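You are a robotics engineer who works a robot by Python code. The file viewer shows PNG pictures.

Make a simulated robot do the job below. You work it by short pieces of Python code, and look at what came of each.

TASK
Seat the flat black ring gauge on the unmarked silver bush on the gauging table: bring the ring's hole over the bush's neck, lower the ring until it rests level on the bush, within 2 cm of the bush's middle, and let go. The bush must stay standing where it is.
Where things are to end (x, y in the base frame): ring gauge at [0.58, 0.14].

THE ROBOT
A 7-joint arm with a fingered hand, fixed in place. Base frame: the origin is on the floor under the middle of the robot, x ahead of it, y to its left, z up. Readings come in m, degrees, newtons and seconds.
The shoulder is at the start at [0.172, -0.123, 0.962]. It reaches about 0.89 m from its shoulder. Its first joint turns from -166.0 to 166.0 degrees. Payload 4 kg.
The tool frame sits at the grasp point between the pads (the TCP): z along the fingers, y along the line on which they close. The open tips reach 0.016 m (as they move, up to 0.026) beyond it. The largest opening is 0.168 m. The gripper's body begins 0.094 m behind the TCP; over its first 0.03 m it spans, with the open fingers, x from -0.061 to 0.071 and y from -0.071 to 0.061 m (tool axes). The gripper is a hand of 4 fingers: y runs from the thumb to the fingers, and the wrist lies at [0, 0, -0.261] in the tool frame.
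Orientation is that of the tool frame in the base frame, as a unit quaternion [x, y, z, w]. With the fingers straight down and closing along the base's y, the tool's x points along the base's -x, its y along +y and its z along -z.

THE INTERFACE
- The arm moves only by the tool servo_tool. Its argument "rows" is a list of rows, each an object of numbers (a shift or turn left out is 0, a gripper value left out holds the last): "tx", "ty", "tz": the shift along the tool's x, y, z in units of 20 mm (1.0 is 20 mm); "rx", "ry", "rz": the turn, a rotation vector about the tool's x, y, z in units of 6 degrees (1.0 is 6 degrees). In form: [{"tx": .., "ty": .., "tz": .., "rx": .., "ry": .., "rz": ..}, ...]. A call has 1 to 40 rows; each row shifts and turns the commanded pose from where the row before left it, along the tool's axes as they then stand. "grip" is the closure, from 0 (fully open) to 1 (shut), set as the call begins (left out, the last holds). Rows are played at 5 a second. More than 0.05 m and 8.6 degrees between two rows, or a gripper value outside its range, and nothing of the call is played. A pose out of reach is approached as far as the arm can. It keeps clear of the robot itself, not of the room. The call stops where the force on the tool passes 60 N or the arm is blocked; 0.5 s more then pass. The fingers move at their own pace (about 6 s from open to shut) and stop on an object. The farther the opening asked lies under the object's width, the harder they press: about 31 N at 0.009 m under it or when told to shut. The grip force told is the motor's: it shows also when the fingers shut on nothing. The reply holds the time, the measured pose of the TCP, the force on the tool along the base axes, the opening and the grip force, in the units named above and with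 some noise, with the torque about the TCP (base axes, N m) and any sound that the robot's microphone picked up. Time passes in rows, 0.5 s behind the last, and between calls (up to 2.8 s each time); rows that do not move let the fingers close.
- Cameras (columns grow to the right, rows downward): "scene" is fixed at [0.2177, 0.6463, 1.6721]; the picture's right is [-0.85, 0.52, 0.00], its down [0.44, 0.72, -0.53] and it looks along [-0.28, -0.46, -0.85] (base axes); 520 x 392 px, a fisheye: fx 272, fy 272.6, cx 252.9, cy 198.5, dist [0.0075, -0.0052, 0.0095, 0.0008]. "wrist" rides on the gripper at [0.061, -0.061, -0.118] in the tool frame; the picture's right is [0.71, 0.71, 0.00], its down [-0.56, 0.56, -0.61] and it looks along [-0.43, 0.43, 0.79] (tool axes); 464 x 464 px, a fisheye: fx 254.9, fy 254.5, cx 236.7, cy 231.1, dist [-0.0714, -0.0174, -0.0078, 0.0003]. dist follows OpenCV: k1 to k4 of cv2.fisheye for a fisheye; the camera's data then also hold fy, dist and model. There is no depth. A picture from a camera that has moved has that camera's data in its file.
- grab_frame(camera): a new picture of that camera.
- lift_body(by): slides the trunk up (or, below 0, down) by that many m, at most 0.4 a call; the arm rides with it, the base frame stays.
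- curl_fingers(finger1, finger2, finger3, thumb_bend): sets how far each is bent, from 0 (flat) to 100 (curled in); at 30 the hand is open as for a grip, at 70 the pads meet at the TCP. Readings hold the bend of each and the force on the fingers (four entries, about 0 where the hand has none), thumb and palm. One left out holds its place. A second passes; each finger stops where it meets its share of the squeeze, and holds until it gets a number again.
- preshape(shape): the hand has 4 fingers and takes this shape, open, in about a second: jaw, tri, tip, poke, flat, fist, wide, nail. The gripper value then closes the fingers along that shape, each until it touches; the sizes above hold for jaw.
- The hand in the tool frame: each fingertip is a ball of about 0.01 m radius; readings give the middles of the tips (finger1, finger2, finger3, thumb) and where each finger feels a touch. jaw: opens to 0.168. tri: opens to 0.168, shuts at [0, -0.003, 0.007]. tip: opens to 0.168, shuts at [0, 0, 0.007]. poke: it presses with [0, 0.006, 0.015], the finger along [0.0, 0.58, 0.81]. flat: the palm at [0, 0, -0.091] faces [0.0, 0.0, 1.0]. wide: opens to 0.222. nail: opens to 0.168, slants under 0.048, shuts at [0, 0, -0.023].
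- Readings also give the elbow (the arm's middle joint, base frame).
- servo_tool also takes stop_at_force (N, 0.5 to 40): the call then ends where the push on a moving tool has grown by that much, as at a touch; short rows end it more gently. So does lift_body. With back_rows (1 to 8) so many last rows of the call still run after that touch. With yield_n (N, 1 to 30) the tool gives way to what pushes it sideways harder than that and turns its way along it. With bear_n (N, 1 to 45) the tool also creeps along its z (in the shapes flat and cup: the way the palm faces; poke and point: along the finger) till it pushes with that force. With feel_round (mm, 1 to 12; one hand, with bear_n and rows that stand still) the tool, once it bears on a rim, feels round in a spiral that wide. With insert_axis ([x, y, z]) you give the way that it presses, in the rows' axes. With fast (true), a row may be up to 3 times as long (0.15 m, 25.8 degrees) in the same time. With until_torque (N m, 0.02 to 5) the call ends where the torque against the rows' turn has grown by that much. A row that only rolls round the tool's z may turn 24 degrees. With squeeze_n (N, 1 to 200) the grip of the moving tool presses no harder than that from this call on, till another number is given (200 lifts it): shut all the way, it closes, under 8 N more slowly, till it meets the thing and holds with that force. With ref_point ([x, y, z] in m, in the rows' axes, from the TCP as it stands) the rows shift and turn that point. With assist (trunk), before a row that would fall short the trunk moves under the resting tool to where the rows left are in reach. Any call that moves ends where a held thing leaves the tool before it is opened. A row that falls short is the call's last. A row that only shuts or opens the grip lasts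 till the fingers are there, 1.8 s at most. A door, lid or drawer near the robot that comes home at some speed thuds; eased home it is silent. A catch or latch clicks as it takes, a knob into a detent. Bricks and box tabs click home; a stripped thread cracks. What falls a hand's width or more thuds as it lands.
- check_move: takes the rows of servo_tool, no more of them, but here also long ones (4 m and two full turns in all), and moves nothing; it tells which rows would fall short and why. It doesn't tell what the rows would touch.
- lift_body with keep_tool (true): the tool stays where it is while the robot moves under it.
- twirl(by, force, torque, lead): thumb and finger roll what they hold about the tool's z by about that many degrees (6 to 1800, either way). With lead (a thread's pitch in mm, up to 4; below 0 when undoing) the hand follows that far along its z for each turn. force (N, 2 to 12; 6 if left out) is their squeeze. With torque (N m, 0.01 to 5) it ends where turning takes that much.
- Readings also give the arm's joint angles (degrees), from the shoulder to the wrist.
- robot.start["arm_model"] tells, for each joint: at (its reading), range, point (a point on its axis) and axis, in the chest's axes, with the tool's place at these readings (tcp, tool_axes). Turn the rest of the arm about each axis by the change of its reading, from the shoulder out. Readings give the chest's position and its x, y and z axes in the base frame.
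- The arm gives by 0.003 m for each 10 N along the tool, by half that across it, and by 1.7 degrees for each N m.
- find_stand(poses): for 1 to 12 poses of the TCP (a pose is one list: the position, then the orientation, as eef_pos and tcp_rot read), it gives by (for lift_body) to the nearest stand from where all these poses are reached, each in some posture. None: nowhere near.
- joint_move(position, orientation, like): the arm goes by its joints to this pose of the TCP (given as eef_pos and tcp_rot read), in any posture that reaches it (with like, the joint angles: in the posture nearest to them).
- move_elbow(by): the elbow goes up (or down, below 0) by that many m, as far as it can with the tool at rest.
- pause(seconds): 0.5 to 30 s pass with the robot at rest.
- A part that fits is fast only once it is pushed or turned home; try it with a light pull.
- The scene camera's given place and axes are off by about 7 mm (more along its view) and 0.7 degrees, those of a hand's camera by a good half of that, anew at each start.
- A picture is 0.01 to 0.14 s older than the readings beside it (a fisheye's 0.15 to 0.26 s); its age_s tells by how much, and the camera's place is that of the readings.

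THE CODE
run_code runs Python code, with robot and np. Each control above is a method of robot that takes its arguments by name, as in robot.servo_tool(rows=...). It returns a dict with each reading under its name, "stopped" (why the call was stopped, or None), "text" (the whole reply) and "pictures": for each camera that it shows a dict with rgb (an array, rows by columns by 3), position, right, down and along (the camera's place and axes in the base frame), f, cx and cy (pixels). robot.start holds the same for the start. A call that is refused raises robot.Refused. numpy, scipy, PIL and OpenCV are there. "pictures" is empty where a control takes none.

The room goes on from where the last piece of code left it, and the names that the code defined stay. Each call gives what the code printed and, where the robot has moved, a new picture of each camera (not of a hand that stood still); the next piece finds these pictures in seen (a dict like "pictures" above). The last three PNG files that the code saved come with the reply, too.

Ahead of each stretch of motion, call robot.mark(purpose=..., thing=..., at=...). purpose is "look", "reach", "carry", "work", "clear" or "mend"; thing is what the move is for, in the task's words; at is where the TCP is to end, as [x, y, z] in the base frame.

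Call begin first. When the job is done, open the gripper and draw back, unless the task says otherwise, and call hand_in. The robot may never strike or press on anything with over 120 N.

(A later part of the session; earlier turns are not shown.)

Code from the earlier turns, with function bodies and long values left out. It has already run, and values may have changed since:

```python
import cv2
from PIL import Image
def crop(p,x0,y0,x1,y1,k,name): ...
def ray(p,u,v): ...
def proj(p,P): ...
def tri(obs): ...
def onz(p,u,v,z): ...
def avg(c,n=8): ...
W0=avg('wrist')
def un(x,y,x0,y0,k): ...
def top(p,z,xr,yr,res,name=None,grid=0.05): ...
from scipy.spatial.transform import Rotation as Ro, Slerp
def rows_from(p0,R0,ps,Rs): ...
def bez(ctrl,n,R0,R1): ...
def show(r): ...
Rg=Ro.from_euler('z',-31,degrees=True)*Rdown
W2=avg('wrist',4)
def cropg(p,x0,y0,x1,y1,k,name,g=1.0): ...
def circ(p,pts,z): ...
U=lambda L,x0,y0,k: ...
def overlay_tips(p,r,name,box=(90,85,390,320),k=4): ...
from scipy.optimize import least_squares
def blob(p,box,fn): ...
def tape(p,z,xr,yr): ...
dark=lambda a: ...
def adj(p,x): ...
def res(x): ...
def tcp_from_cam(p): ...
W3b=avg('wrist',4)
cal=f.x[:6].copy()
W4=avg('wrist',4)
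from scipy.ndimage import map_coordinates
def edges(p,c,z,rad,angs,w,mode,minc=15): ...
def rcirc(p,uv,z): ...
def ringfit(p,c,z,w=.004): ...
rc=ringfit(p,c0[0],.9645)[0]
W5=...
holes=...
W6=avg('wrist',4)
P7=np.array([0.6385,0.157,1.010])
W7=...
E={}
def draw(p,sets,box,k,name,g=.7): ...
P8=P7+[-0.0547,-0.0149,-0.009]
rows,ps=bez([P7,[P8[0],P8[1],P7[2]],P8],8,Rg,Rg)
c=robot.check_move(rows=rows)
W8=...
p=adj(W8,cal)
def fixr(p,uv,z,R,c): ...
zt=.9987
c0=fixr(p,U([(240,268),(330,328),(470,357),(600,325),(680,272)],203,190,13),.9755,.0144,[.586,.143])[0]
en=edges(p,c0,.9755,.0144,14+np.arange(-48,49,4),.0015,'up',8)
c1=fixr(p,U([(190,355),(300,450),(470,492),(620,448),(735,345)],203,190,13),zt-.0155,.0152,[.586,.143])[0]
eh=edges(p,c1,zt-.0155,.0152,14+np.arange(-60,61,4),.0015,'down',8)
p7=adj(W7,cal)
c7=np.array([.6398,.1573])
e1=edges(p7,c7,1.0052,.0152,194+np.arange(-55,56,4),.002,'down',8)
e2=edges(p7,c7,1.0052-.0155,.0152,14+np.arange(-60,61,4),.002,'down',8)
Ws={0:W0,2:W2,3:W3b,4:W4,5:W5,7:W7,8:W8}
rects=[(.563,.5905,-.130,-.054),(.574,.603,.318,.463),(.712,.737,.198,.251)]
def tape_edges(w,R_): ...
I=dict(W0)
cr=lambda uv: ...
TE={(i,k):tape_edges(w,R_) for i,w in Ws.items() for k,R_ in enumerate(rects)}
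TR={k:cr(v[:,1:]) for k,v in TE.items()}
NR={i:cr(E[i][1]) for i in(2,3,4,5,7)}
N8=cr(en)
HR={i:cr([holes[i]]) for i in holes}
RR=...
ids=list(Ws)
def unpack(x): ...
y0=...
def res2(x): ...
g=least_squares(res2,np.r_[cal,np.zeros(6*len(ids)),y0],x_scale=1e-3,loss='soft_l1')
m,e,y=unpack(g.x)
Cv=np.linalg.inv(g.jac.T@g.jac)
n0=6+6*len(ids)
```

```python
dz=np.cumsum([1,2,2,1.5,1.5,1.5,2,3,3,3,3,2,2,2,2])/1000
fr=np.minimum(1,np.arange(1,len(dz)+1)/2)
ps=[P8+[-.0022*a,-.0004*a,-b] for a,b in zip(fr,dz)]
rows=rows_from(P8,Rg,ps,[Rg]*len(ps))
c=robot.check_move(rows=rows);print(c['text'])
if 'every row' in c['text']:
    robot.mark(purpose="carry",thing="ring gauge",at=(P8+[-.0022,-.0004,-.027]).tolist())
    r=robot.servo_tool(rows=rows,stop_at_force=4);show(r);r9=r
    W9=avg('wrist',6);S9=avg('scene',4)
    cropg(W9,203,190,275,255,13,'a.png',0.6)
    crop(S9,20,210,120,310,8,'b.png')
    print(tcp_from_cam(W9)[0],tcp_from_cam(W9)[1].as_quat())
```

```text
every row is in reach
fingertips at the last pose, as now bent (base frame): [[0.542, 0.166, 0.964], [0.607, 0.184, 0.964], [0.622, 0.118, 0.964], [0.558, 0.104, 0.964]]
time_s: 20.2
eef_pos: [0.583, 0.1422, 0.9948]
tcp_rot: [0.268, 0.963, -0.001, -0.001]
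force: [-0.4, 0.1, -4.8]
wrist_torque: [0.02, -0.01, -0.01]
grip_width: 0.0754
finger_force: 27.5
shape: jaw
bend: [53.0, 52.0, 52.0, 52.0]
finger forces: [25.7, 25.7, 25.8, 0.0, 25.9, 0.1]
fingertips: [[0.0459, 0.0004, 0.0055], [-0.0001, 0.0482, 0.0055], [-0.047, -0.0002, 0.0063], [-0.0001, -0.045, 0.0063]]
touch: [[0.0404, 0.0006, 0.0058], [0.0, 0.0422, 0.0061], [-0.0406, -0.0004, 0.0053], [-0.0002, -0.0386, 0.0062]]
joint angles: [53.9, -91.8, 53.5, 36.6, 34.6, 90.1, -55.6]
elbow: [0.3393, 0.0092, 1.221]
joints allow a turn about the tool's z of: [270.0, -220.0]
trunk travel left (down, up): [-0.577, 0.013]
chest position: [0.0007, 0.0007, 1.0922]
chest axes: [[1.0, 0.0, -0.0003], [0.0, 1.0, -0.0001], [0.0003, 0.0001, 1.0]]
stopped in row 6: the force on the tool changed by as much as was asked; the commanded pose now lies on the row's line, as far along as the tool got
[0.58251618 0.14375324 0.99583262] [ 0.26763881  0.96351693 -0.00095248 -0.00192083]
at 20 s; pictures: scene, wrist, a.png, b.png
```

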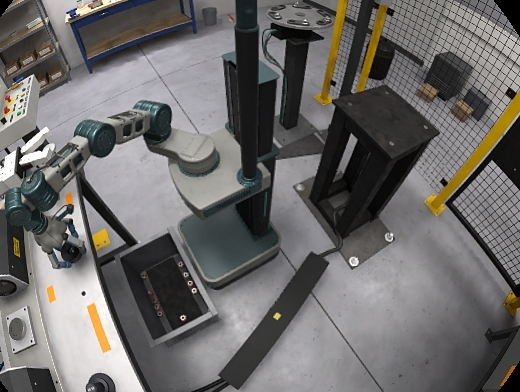

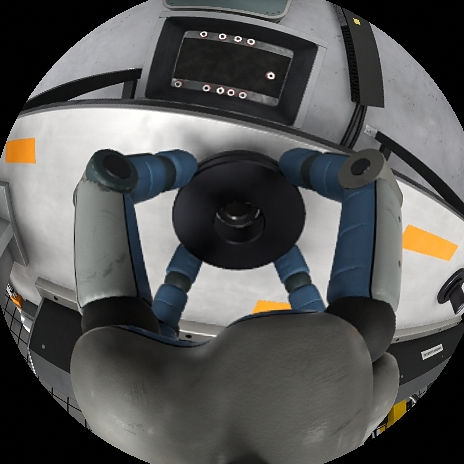

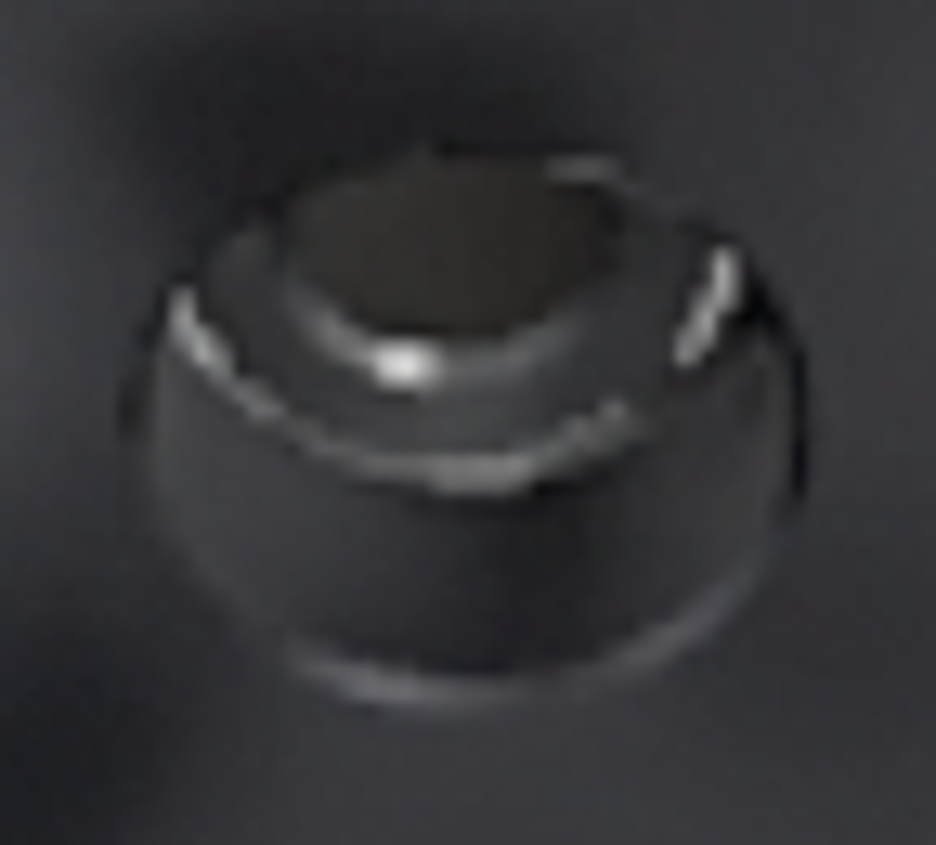

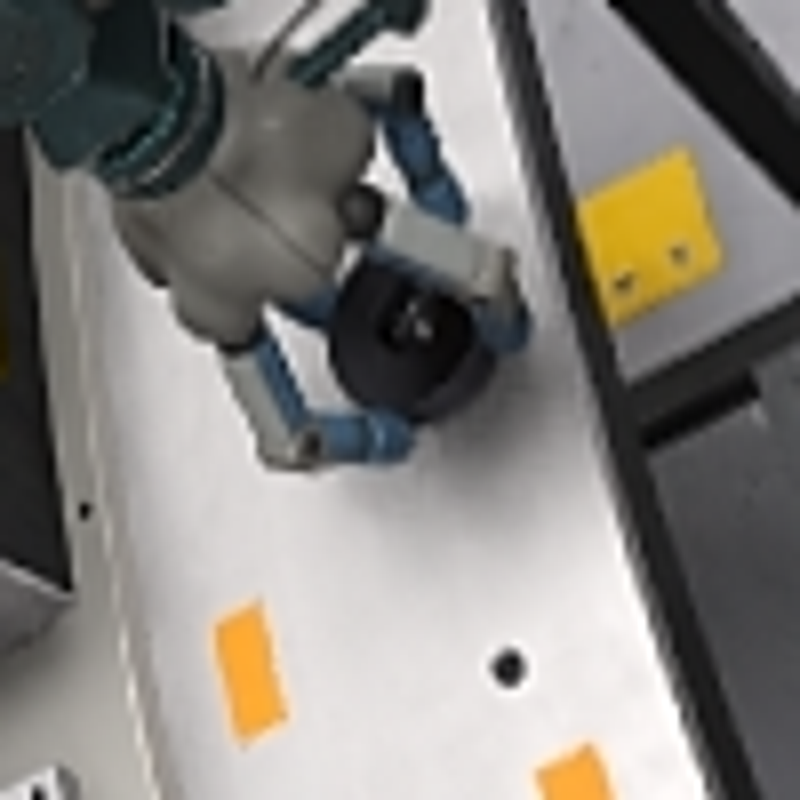

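```python
W9=avg('wrist',10);p=adj(W9,cal)
for z in(.991,.9923,.9935):print(z,ringfit(p,(.5836,.1443),z,.003)[:3])
zt=.9923;zn=zt-.016
cr_=fixr(p,ringfit(p,(.5836,.1443),zt,.003)[3],zt,.04015,[.5836,.1443])[0];print('ring',cr_)
eb=U([(285,235),(305,280),(360,322),(455,340),(550,312),(600,275),(625,225)],203,190,13)
print('bore',circ(p,eb,zn-.0008),fixr(p,eb,zn-.0008,.008,cr_))
ec=U([(180,305),(205,358),(262,405),(380,465),(480,472),(612,415),(688,350),(724,275)],203,190,13)
print('chamfer',circ(p,ec,zn-.0003),fixr(p,ec,zn-.0003,.0141,cr_))
th=np.radians(np.arange(0,360,5))
C=lambda c,R_,z:proj(p,np.c_[c[0]+R_*np.cos(th),c[1]+R_*np.sin(th),np.full(len(th),z)])
draw(W9,[(C(cr_,.0149,zt-.0155),(0,255,0)),(C(cr_,.0149,zt-.0005),(0,255,255)),(C(cr_,.008,zn-.0008),(255,0,0))],(203,180,275,255),12,'a.png',.55)
```

```text
0.991 (array([0.58441, 0.1446 ]), np.float64(0.08121), 0.00016)
0.9923 (array([0.58354, 0.14441]), np.float64(0.08024), 0.00015)
0.9935 (array([0.58267, 0.14417]), np.float64(0.07956), 0.00015)
ring [0.5835 0.1444]
bore (array([0.5818, 0.1434]), np.float64(0.0175), 0.0001) (array([0.58268, 0.14327]), 0.00015)
chamfer (array([0.5844, 0.1437]), np.float64(0.0277), 0.0002) (array([0.58406, 0.14361]), 0.00022)
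at 20 s; pictures: a.png
```

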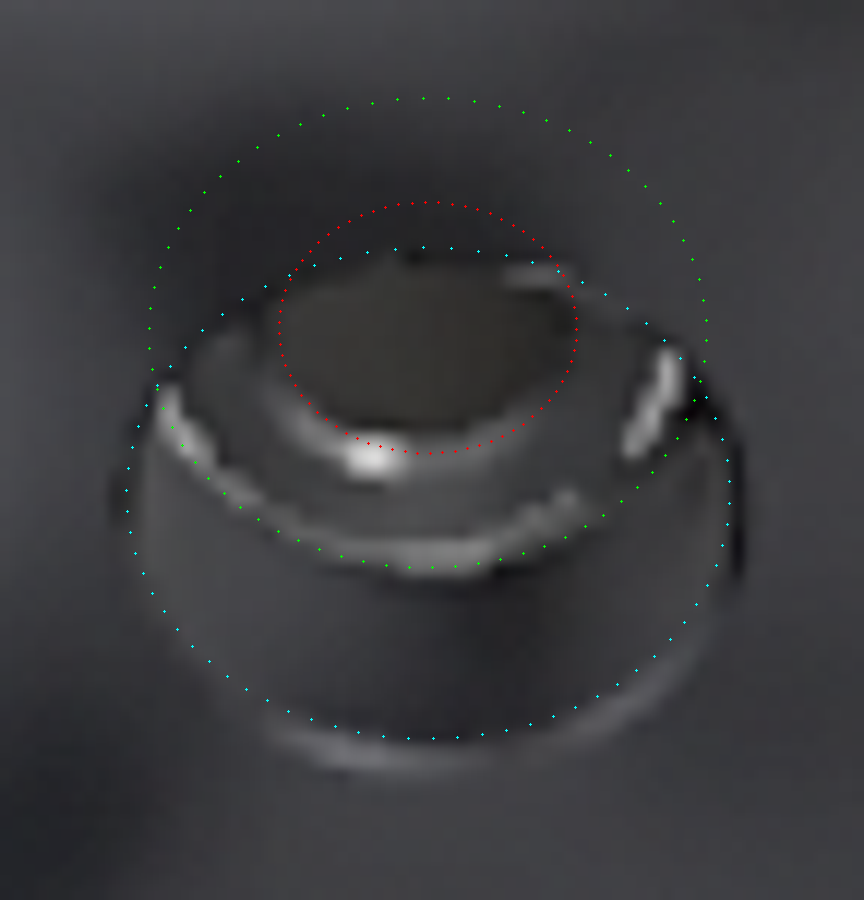

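```python
P9=np.array([0.5816,0.1417,0.9945])
dz=np.cumsum([-.4,0,1,1.5,2,3,3,3,3,2,2,2,2])/1000
fr=np.minimum(1,np.arange(1,len(dz)+1)/1.6)
ps=[P9+[.0003*a,-.0011*a,-b] for a,b in zip(fr,dz)]
rows=rows_from(P9,Rg,ps,[Rg]*len(ps))
robot.mark(purpose="carry",thing="ring gauge",at=(P9+[.0003,-.0011,-.019]).tolist())
r=robot.servo_tool(rows=rows,stop_at_force=5);show(r);r10=r
W10=avg('wrist',6);S10=avg('scene',4)
cropg(W10,203,190,275,255,13,'a.png',0.6)
crop(S10,20,210,120,310,8,'b.png')
print(tcp_from_cam(W10)[0],tcp_from_cam(W10)[1].as_quat())
```

```text
time_s: 21.8
eef_pos: [0.5825, 0.1406, 0.9943]
tcp_rot: [0.268, 0.963, -0.001, -0.001]
force: [0.5, 0.0, -4.1]
wrist_torque: [0.02, -0.03, 0.0]
grip_width: 0.0755
finger_force: 28.4
shape: jaw
bend: [53.0, 52.0, 52.0, 52.0]
finger forces: [25.9, 26.1, 26.2, 0.1, 24.8, 0.0]
fingertips: [[0.0459, 0.0004, 0.0055], [-0.0001, 0.0482, 0.0055], [-0.047, -0.0002, 0.0063], [-0.0001, -0.045, 0.0063]]
touch: [[0.0399, -0.0002, 0.0061], [0.0001, 0.0418, 0.0061], [-0.0411, 0.0001, 0.0061], [-0.0002, -0.0387, 0.007]]
joint angles: [54.1, -91.8, 53.5, 36.5, 34.5, 90.1, -55.6]
elbow: [0.3414, 0.0085, 1.2182]
joints allow a turn about the tool's z of: [270.0, -220.0]
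trunk travel left (down, up): [-0.578, 0.012]
chest position: [0.0007, 0.0007, 1.0922]
chest axes: [[1.0, 0.0, -0.0003], [0.0, 1.0, -0.0001], [0.0003, 0.0001, 1.0]]
stopped in row 6: the force on the tool changed by as much as was asked; the commanded pose now lies on the row's line, as far along as the tool got
[0.58272601 0.141814   0.99544561] [ 0.26846678  0.96328527 -0.00107808 -0.00243429]
at 22 s; pictures: scene, wrist, a.png, b.png
```

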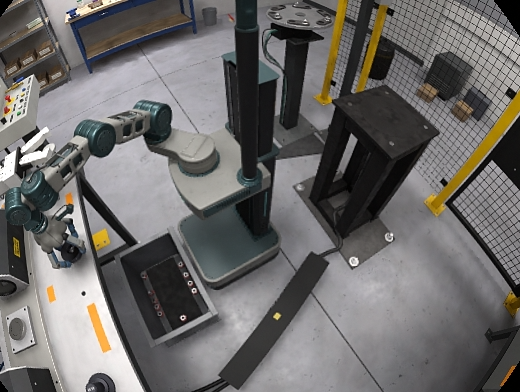

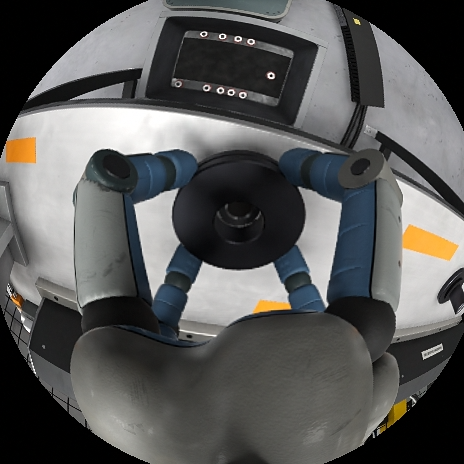

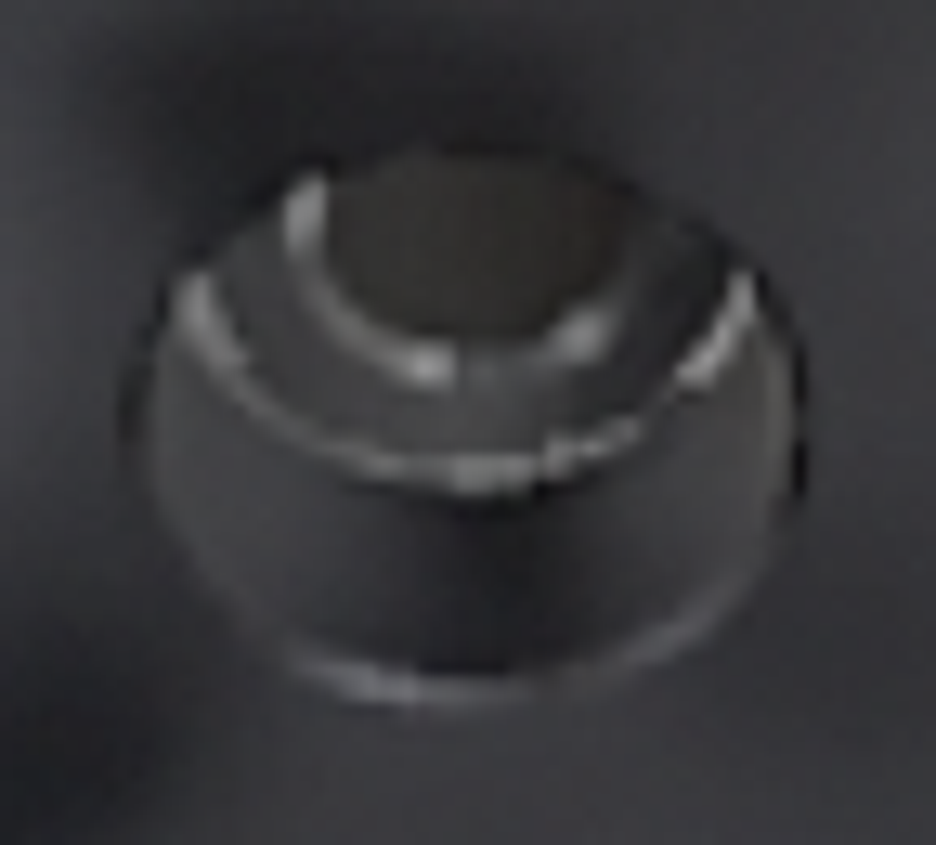

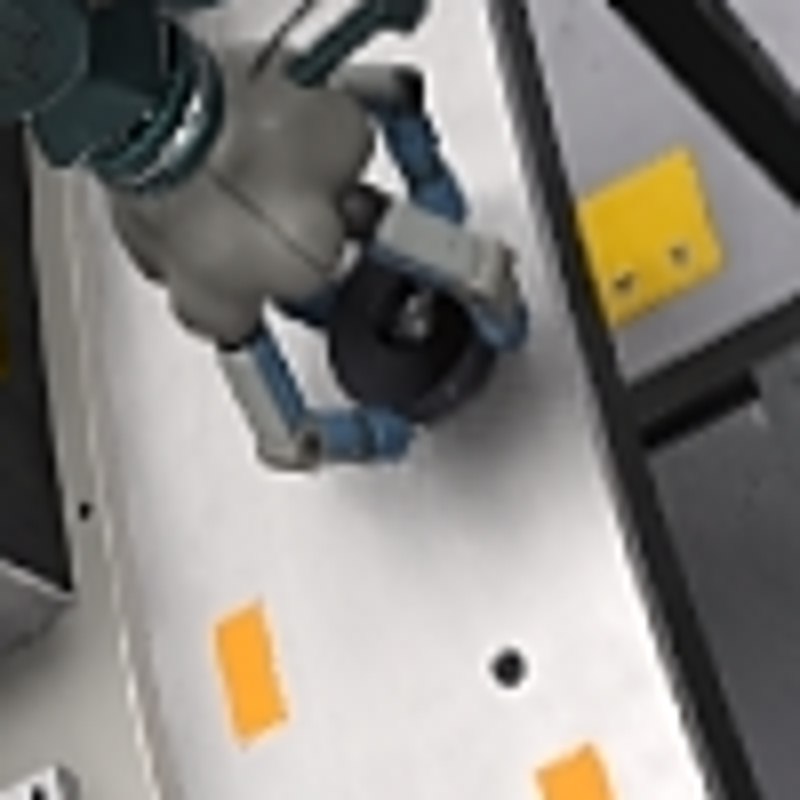

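```python
W10=avg('wrist',16)
ims=[]
for w in(W8,W9,W10):
    a=(255*np.clip(w['rgb'][195:235,210:268]/110,0,1)**.6).astype(np.uint8);ims.append(cv2.resize(a,None,fx=12,fy=12,interpolation=cv2.INTER_NEAREST))
Image.fromarray(np.vstack(ims)).save('a.png')
print('row',np.arange(203,232))
for w in(W7,W8,W9,W10):print(w['rgb'][203:232,237:241].mean((1,2)).round(0).astype(int))
# radial profile of bush from the top views
for i in(3,4):
    p=adj(Ws[i],cal);c=rcirc(p,E[i][1],.976)[0];rr=np.arange(.0065,.016,.00025);g_=p['rgb'].mean(2)
    pr=[map_coordinates(g_,C(c,R_,.976)[:,::-1].T,order=3).mean() for R_ in rr];print([(round(a*1000,2),int(b)) for a,b in zip(rr.tolist(),pr)])
cropg(W3b,192,10,277,80,11,'b.png',1.2)
```

```text
row [203 204 205 206 207 208 209 210 211 212 213 214 215 216 217 218 219 220 221 222 223 224 225 226 227 228 229 230 231]
[64 63 64 66 69 71 74 76 78 81 83 82 83 85 87 88 89 89 90 90 91 91 95 78 52 27 23 24 25]
[14 14 14 14 14 17 27 33 30 25 23 21 19 28 44 69 69 68 71 71 71 71 73 60 38 11  7 10 10]
[14 13 13 14 14 14 14 14 14 14 14 13 11 24 41 49 38 30 29 29 29 28 64 64 45 12  9 12 12]
[15 14 14 15 15 14 15 15 15 15 15 14 13 23 36 44 37 31 30 30 29 29 59 57 40 10  6  8  8]
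[(6.5, 69), (6.75, 69), (7.0, 68), (7.25, 70), (7.5, 78), (7.75, 92), (8.0, 99), (8.25, 92), (8.5, 95), (8.75, 135), (9.0, 192), (9.25, 225), (9.5, 229), (9.75, 225), (10.0, 223), (10.25, 223), (10.5, 224), (10.75, 224), (11.0, 224), (11.25, 224), (11.5, 224), (11.75, 224), (12.0, 224), (12.25, 224), (12.5, 224), (12.75, 225), (13.0, 231), (13.25, 231), (13.5, 205), (13.75, 150), (14.0, 109), (14.25, 124), (14.5, 178), (14.75, 216), (15.0, 217), (15.25, 204), (15.5, 197), (15.75, 199), (16.0, 201)]
[(6.5, 95), (6.75, 94), (7.0, 94), (7.25, 96), (7.5, 100), (7.75, 102), (8.0, 102), (8.25, 108), (8.5, 129), (8.75, 167), (9.0, 208), (9.25, 239), (9.5, 252), (9.75, 253), (10.0, 250), (10.25, 248), (10.5, 248), (10.75, 248), (11.0, 248), (11.25, 248), (11.5, 247), (11.75, 247), (12.0, 246), (12.25, 246), (12.5, 247), (12.75, 250), (13.0, 251), (13.25, 243), (13.5, 219), (13.75, 184), (14.0, 155), (14.25, 153), (14.5, 179), (14.75, 217), (15.0, 243), (15.25, 251), (15.5, 246), (15.75, 236), (16.0, 226)]
at 22 s; pictures: a.png, b.png
```

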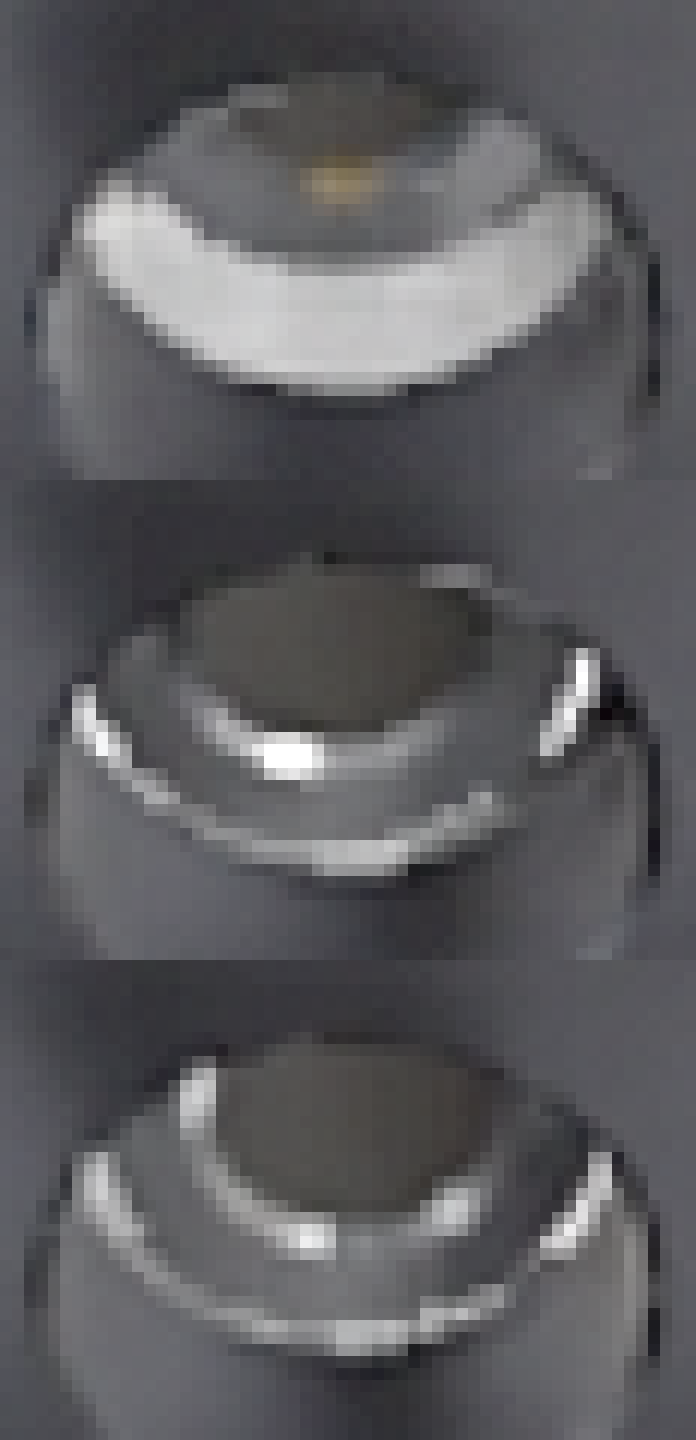

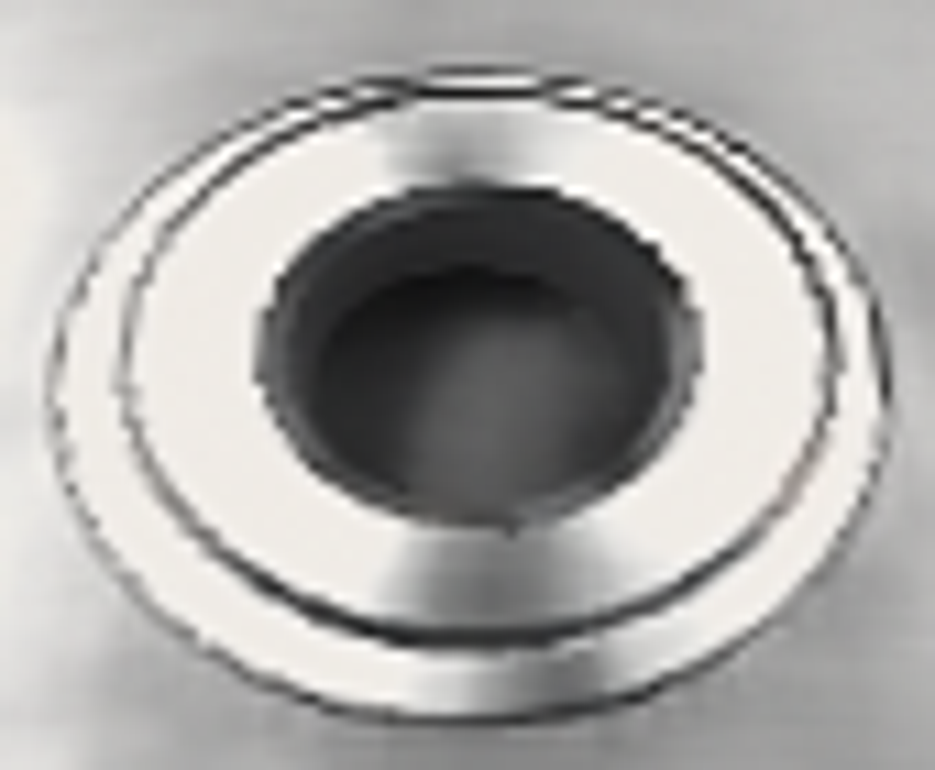

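```python
P10=np.array([0.5819,0.1406,0.994])
dz=np.cumsum([-.5,0,1,1.5,2,3,3,3,3,2,2,2,2])/1000
fr=np.minimum(1,np.arange(1,len(dz)+1)/1.6)
ps=[P10+[-.00073*a,-.00018*a,-b] for a,b in zip(fr,dz)]
rows=rows_from(P10,Rg,ps,[Rg]*len(ps))
robot.mark(purpose="carry",thing="ring gauge",at=(P10+[-.0007,-.0002,-.019]).tolist())
r=robot.servo_tool(rows=rows,stop_at_force=7);show(r);r11=r
W11=avg('wrist',8);S11=avg('scene',4)
cropg(W11,203,190,275,255,13,'a.png',0.6)
crop(S11,20,210,120,310,8,'b.png')
print(tcp_from_cam(W11)[0],tcp_from_cam(W11)[1].as_quat())
print(W11['rgb'][203:250,237:241].mean((1,2)).round(0).astype(int))
```

```text
time_s: 23.6
eef_pos: [0.5813, 0.1413, 0.9951]
tcp_rot: [0.268, 0.963, -0.001, -0.002]
force: [-0.9, -0.2, -4.5]
wrist_torque: [0.02, 0.02, 0.03]
grip_width: 0.0754
finger_force: 27.8
shape: jaw
bend: [53.0, 52.0, 52.0, 52.0]
finger forces: [25.9, 26.8, 26.2, 0.1, 23.7, 0.0]
fingertips: [[0.0459, 0.0004, 0.0055], [-0.0001, 0.0482, 0.0055], [-0.047, -0.0002, 0.0063], [-0.0001, -0.045, 0.0063]]
touch: [[0.0395, 0.0003, 0.0057], [-0.0001, 0.0416, 0.0067], [-0.0415, 0.0, 0.0061], [-0.0002, -0.0388, 0.0062]]
joint angles: [54.3, -92.2, 53.5, 36.5, 34.5, 90.1, -55.5]
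elbow: [0.3379, 0.0087, 1.2205]
joints allow a turn about the tool's z of: [270.0, -220.0]
trunk travel left (down, up): [-0.578, 0.012]
chest position: [0.0007, 0.0007, 1.0922]
chest axes: [[1.0, 0.0, -0.0003], [0.0, 1.0, -0.0001], [0.0003, 0.0001, 1.0]]
stopped in row 7: the force on the tool changed by as much as was asked; the commanded pose now lies on the row's line, as far along as the tool got
[0.58210377 0.14088798 0.99587818] [ 0.26878911  0.96319591 -0.00129106 -0.00209526]
[15 14 15 15 15 15 15 15 15 15 15 15 14 11 20 71 91 86 41 31 28 30 31 25 16  8  7  8  8  9  9  8  9  9  9  9  9  8  7 29 39 31 25 22 23 23 23]
at 24 s; pictures: scene, wrist, a.png, b.png
```

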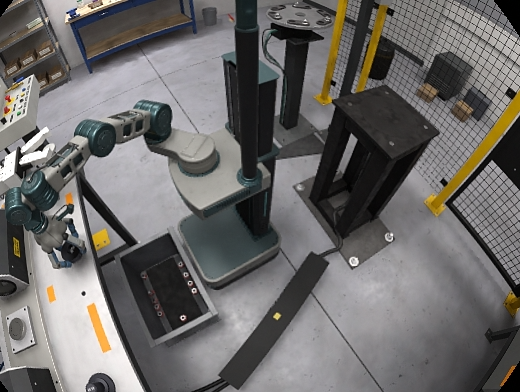

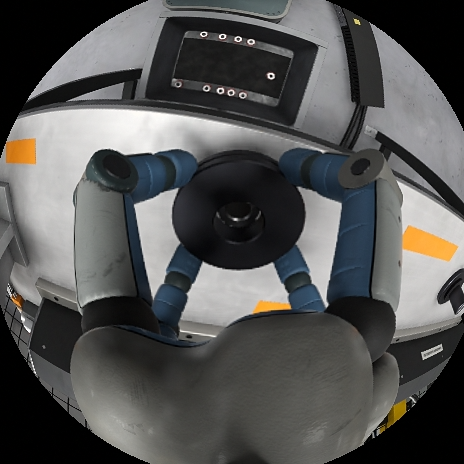

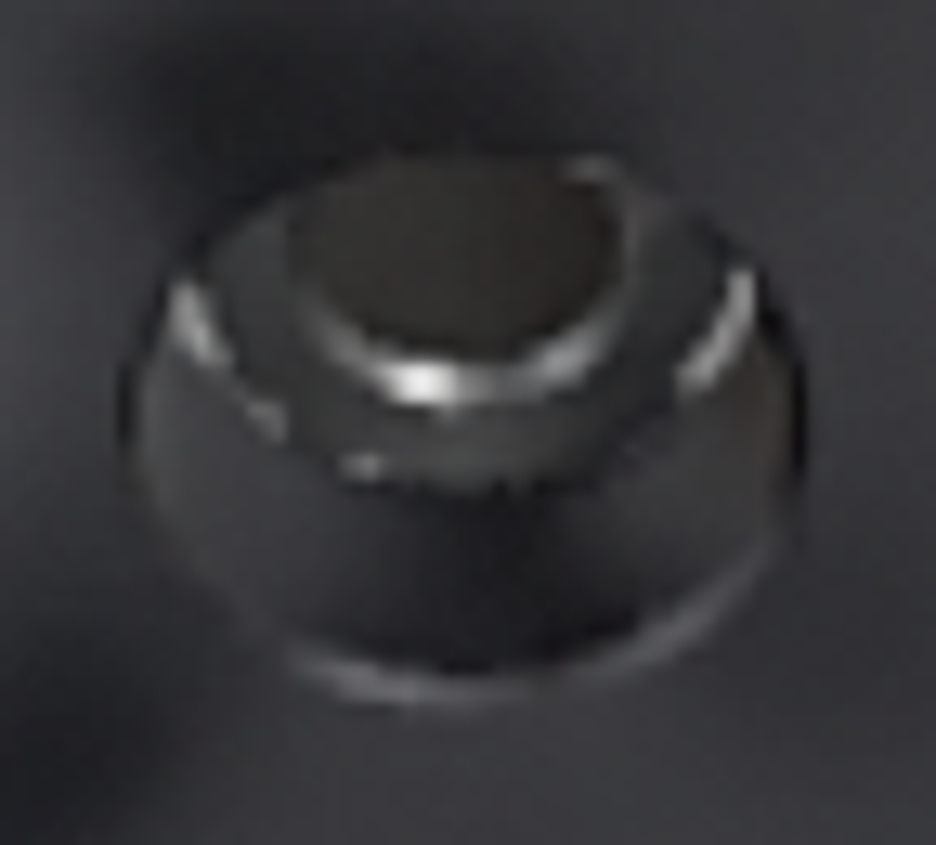

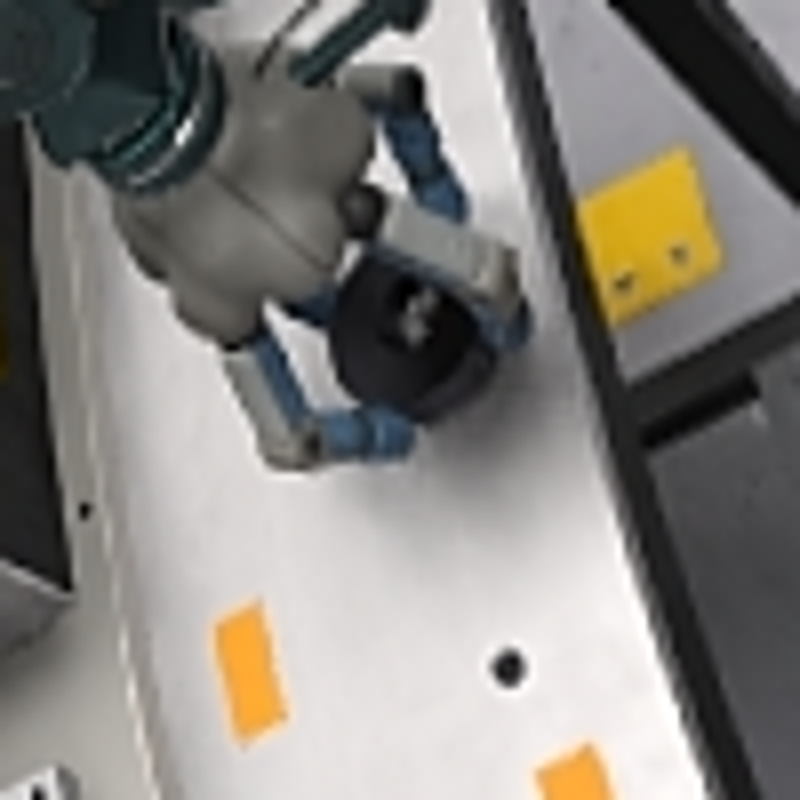

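```python
robot.mark(purpose="work",thing="ring gauge",at=[0.582,0.141,0.976])
r=robot.servo_tool(rows=[{"tz":0}]*10,bear_n=9,feel_round=2);show(r);r12=r
W12=avg('wrist',8);S12=avg('scene',4)
cropg(W12,203,190,275,255,13,'a.png',0.6)
crop(S12,20,210,120,310,8,'b.png')
print(tcp_from_cam(W12)[0],tcp_from_cam(W12)[1].as_quat())
print(W12['rgb'][203:250,237:241].mean((1,2)).round(0).astype(int))
```

```text
time_s: 40.5
eef_pos: [0.5822, 0.1404, 0.9953]
tcp_rot: [0.268, 0.963, -0.001, -0.002]
force: [0.6, 0.7, -4.6]
mean force: [0.29, 0.12, -1.84]
wrist_torque: [0.05, -0.01, 0.03]
grip_width: 0.0757
finger_force: 28.1
shape: jaw
bend: [53.0, 52.0, 52.0, 52.0]
finger forces: [26.8, 26.8, 26.9, 0.1, 19.0, 0.0]
fingertips: [[0.0459, 0.0004, 0.0055], [-0.0001, 0.0482, 0.0055], [-0.047, -0.0002, 0.0063], [-0.0001, -0.0458, 0.0057]]
touch: [[0.0402, -0.0004, 0.0068], [0.0005, 0.0416, 0.0061], [-0.041, 0.0001, 0.0061], [-0.0009, -0.0391, 0.0059]]
joint angles: [54.4, -91.9, 53.5, 36.5, 32.9, 90.2, -54.4]
elbow: [0.3435, 0.0054, 1.2183]
joints allow a turn about the tool's z of: [270.0, -220.0]
the tool went since the first touch: [0.0016, -0.0008, 0.0001]
trunk travel left (down, up): [-0.578, 0.012]
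chest position: [0.0007, 0.0008, 1.0922]
chest axes: [[1.0, 0.0001, -0.0003], [-0.0001, 1.0, -0.0002], [0.0003, 0.0002, 1.0]]
[0.58279929 0.14189695 0.99461106] [ 0.26726491  0.96362035 -0.00144402 -0.00178782]
[14 14 14 14 14 14 14 14 14 13 12 14 62 72 62 34 30 31 31 29 37 54 59 43 19  9  9 11 11 11 11 12 12 12 11 11 10 11 16 28 33 25 23 22 22 22 22]
at 41 s; pictures: scene, wrist, a.png, b.png
```

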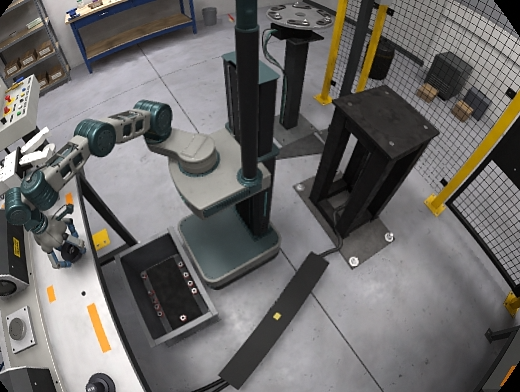

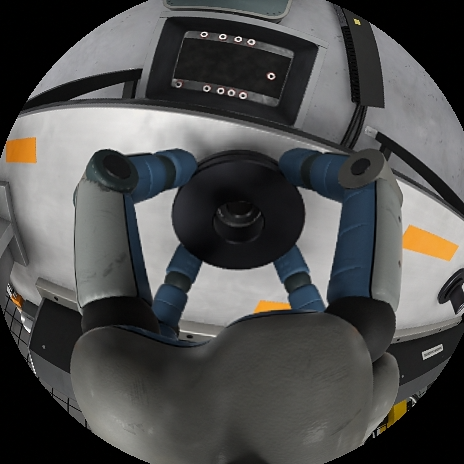

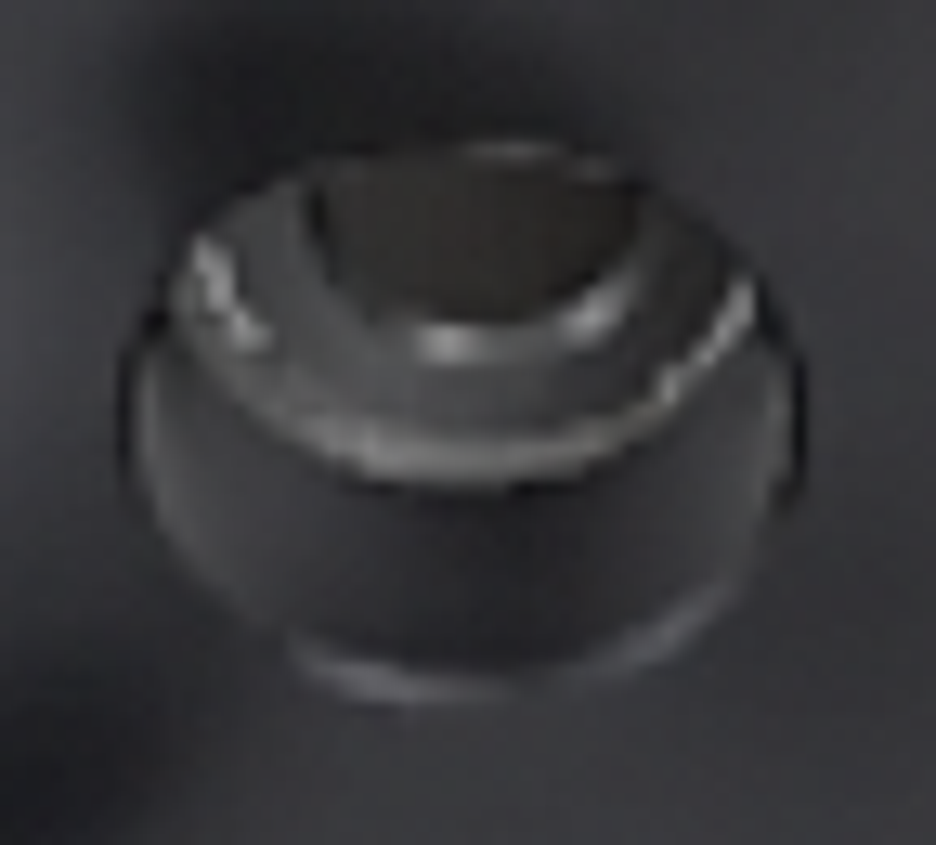

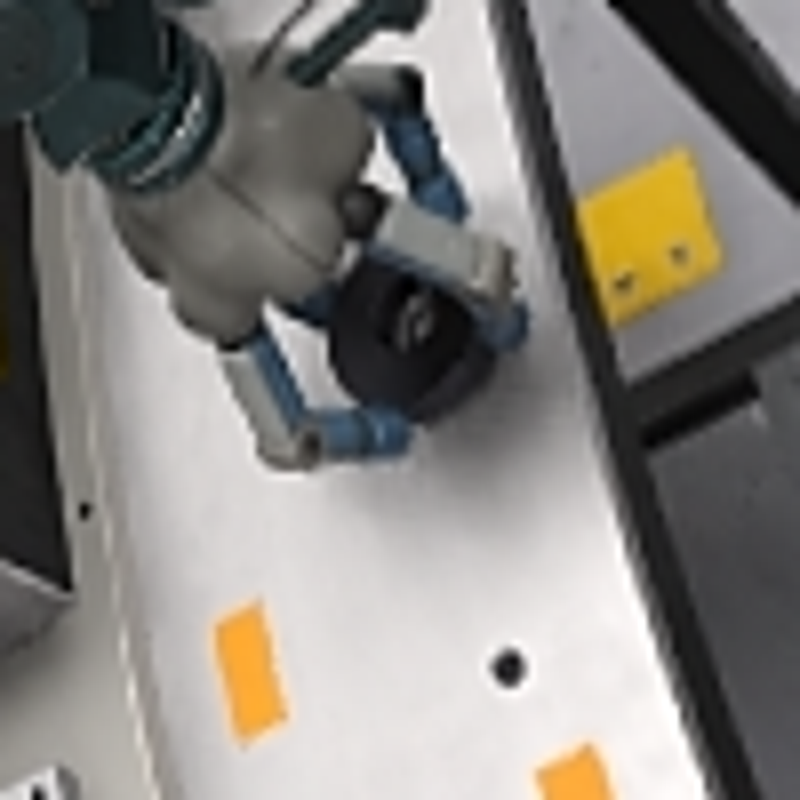

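```python
W12=avg('wrist',16)
V={8:W8,9:W9,10:W10,11:W11,12:W12}
cal2=m.copy();zT=y[0]
ref=adj(W10,cal2)
# photometric alignment on static parts: table plane (tapes, edge) and floor bin
from scipy.ndimage import gaussian_filter
def gr(w):return gaussian_filter(np.array(w['rgb'],float)[...,2],1.0)
regs=[((3,135,42,168),zT),((398,220,463,265),zT),((250,296,286,309),zT),((20,104,140,122),zT),((140,98,330,130),zT),((185,28,280,100),0.3)]
g0=gr(W10);PT=[];VAL=[]
for (x0_,y0_,x1_,y1_),z in regs:
    Y,X=np.mgrid[y0_:y1_,x0_:x1_];gy,gx=np.gradient(g0);k=np.hypot(gx,gy)[Y,X]>6
    PT.append(np.array([onz(ref,u,v,z) for u,v in zip(X[k],Y[k])]));VAL.append(g0[Y[k],X[k]])
def mv(p,x):
    q=dict(p);q['position']=p['position']+x[:3];Rm=Ro.from_rotvec(x[3:6]);q['right'],q['down'],q['along']=Rm.apply([p['right'],p['down'],p['along']]);return q
CAM={}
for i,w in V.items():
    gi=gr(w)
    def rs(x):
        q=mv(ref,x);o=[]
        for P,v in zip(PT,VAL):
            a=map_coordinates(gi,proj(q,P)[:,::-1].T,order=1,mode='nearest');A=np.c_[a,np.ones(len(a))];o.append(A@np.linalg.lstsq(A,v,rcond=None)[0]-v)
        return np.concatenate(o)
    h=least_squares(rs,np.r_[w['position']-W10['position']+1e-5,1e-5,1e-5,1e-5],x_scale=1e-3,loss='soft_l1',f_scale=3)
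    q=mv(ref,h.x);q['rgb']=w['rgb'];CAM[i]=q
    lever=np.array([.084,.021,-.14]);print(i,'ring-level shift mm',((h.x[:3]+np.cross(h.x[3:],lever))*1000).round(2),'rot deg',np.degrees(h.x[3:]).round(2),np.std(h.fun).round(1))
# ring pose with tilt
def ringpose(p,c,z):
    a0=14
    eo=edges(p,c,z,.0403,a0+np.r_[-112:-62:2,-32:33:2,64:113:2],.002,'up',25)
    eg=edges(p,c,z-.009,.0400,a0+180+np.arange(-26,27,2),.0008,'line',4)
    et=edges(p,c,z,.0400,a0+180+np.arange(-30,31,2),.0008,'line',4)
    eh=edges(p,c,z-.0155,.0149,a0+np.arange(-30,31,4),.0008,'down',15)
    D=[np.array([ray(p,u,v) for u,v in e_]).reshape(-1,3) for e_ in(eo,eg,eh)]
    def rs(x):
        n=np.array([x[3],x[4],1.]);n/=np.linalg.norm(n);o=[]
        for d,R_,h_ in zip(D,(.0402,.0400,.0149),(0,-.009,-.0155)):
            c_=x[:3]+h_*n;t=((c_-p['position'])@n)/(d@n);o.append(np.linalg.norm(p['position']+d*t[:,None]-c_,axis=1)-R_)
        return np.concatenate(o)
    h=least_squares(rs,[*c,z,0,0],x_scale=1e-3,loss='soft_l1',f_scale=.0002)
    return h.x[:3].round(5),np.degrees(h.x[3:]).round(2),[len(d) for d in D]
print(5,ringpose(adj(W5,cal),(.698,.1888),.9635));print(6,ringpose(adj(W6,cal),(.698,.1896),.9646));print(7,ringpose(adj(W7,cal),(.6398,.1573),1.0052))
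for i,w in V.items():
    t=tcp_from_cam(w)[0];print(i,ringpose(adj(w,cal),(t[0]+.001,t[1]+.0006),t[2]-.0035),t.round(5))
ims=[]
for w in(W9,W10,W11,W12):
    a=(255*np.clip(w['rgb'][195:235,210:268]/110,0,1)**.6).astype(np.uint8);ims.append(cv2.resize(a,None,fx=10,fy=10,interpolation=cv2.INTER_CUBIC))
Image.fromarray(np.vstack([np.hstack(ims[:2]),np.hstack(ims[2:])])).save('a.png')
```

```text
8 ring-level shift mm [ 2.32 -0.88  5.52] rot deg [0.15 0.01 0.05] 11.2
9 ring-level shift mm [-0.34  0.35 -0.34] rot deg [ 0.01 -0.01  0.  ] 4.2
10 ring-level shift mm [ 0.    0.   -0.03] rot deg [ 0.  0. -0.] 0.1
11 ring-level shift mm [-1.1   0.07 -0.24] rot deg [-0.01 -0.02  0.  ] 5.2
12 ring-level shift mm [-0.07 -0.19 -0.05] rot deg [-0.05  0.1   0.01] 3.9
5 (array([0.698  , 0.18902, 0.96329]), array([-0.2 ,  0.55]), [83, 27, 15])
6 (array([0.69824, 0.18988, 0.96452]), array([0.3 , 0.78]), [82, 27, 16])
7 (array([0.64007, 0.15759, 1.00525]), array([0.63, 0.93]), [83, 27, 16])
8 (array([0.58687, 0.14454, 0.99857]), array([0.44, 0.96]), [83, 20, 16]) [0.58539 0.14353 1.00228]
9 (array([0.58398, 0.14472, 0.99212]), array([0.37, 0.84]), [83, 20, 15]) [0.58252 0.14375 0.99583]
10 (array([0.58411, 0.14272, 0.99178]), array([0.45, 0.79]), [83, 23, 16]) [0.58273 0.14181 0.99545]
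11 (array([0.58349, 0.14173, 0.9922 ]), array([0.33, 0.66]), [82, 20, 7]) [0.5821  0.14089 0.99588]
12 (array([0.58401, 0.14251, 0.99093]), array([0.37, 0.42]), [83, 22, 16]) [0.5828  0.1419  0.99461]
at 41 s; pictures: a.png
```

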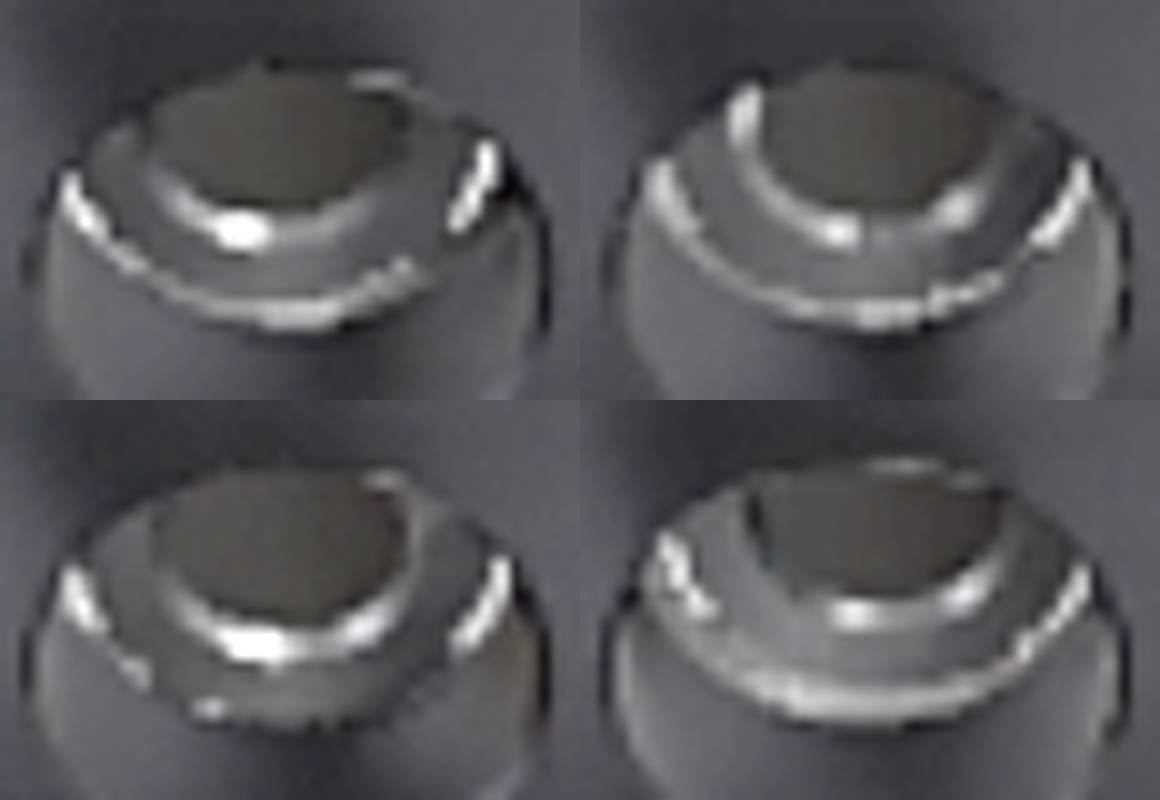

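```python
Hd=np.array([np.cos(np.radians(180)),np.sin(np.radians(180)),0.]);axis=np.cross([0,0,1.],-Hd)
off=np.array([0.0,0.0013,0.0202])   # middle of the hole's lower mouth, tool frame
def pose(b,deg):
    R=Ro.from_rotvec(axis*np.radians(deg))*Rg;return b-R.apply(off),R
T0=np.array([0.5825,0.141,0.994]);b0=T0+Rg.apply(off)
steps=[(0,.5,.5),(0,.7,2),(0,.7,4),(0,.7,5.5),(.6,.7,6),(1.3,.7,6),(2.0,.7,6)]
PP=[pose(b0+Hd*a/1000+[0,0,u/1000],d) for a,u,d in steps]
rows=rows_from(T0,Rg,[a for a,b in PP],[b for a,b in PP])
c=robot.check_move(rows=rows);print(c['text'])
if 'every row' in c['text']:
    robot.mark(purpose="work",thing="ring gauge",at=PP[-1][0].tolist())
    r=robot.servo_tool(rows=rows,stop_at_force=6);show(r);r13=r
    W13=avg('wrist',8);S13=avg('scene',4)
    cropg(W13,203,190,275,255,13,'a.png',0.6)
    crop(S13,20,210,120,310,8,'b.png')
    t,R_=tcp_from_cam(W13);print(t+R_.apply(off),np.array(r['eef_pos'])+Ro.from_quat(r['tcp_rot']).apply(off),b0)
    print(W13['rgb'][203:250,237:241].mean((1,2)).round(0).astype(int))
```

```text
every row is in reach
fingertips at the last pose, as now bent (base frame): [[0.543, 0.164, 0.994], [0.606, 0.181, 0.987], [0.622, 0.116, 0.985], [0.558, 0.101, 0.992]]
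time_s: 42.5
eef_pos: [0.5835, 0.14, 0.9948]
tcp_rot: [0.269, 0.962, -0.012, -0.049]
force: [1.2, -0.2, -2.8]
wrist_torque: [0.07, -0.05, -0.02]
grip_width: 0.0757
finger_force: 27.5
shape: jaw
bend: [53.0, 52.0, 52.0, 52.0]
finger forces: [26.6, 26.8, 27.3, 0.1, 18.9, 0.0]
fingertips: [[0.0459, 0.0004, 0.0055], [-0.0001, 0.0482, 0.0055], [-0.047, -0.0002, 0.0063], [-0.0001, -0.0458, 0.0057]]
touch: [[0.0406, -0.0001, 0.0062], [-0.0004, 0.0422, 0.006], [-0.0412, -0.0004, 0.0062], [-0.0002, -0.039, 0.0059]]
joint angles: [48.3, -83.6, 55.2, 33.6, 31.1, 96.8, -54.6]
elbow: [0.365, 0.0133, 1.2131]
joints allow a turn about the tool's z of: [270.0, -130.0]
trunk travel left (down, up): [-0.578, 0.012]
chest position: [0.0008, 0.0007, 1.0923]
chest axes: [[1.0, 0.0, -0.0004], [0.0, 1.0, -0.0001], [0.0004, 0.0001, 1.0]]
[0.58223367 0.1424783  0.97563226] [0.58213698 0.14117766 0.97463852] [0.58316955 0.14211432 0.9738    ]
[14 15 15 15 15 15 15 15 16 15 15 15 27 31 34 38 38 36 37 36 38 43 50 38 18 11 10 11 11 12 13 14 15 15 16 16 16 17 20 34 36 20 15 14 14 15 14]
at 42 s; pictures: scene, wrist, a.png, b.png
```

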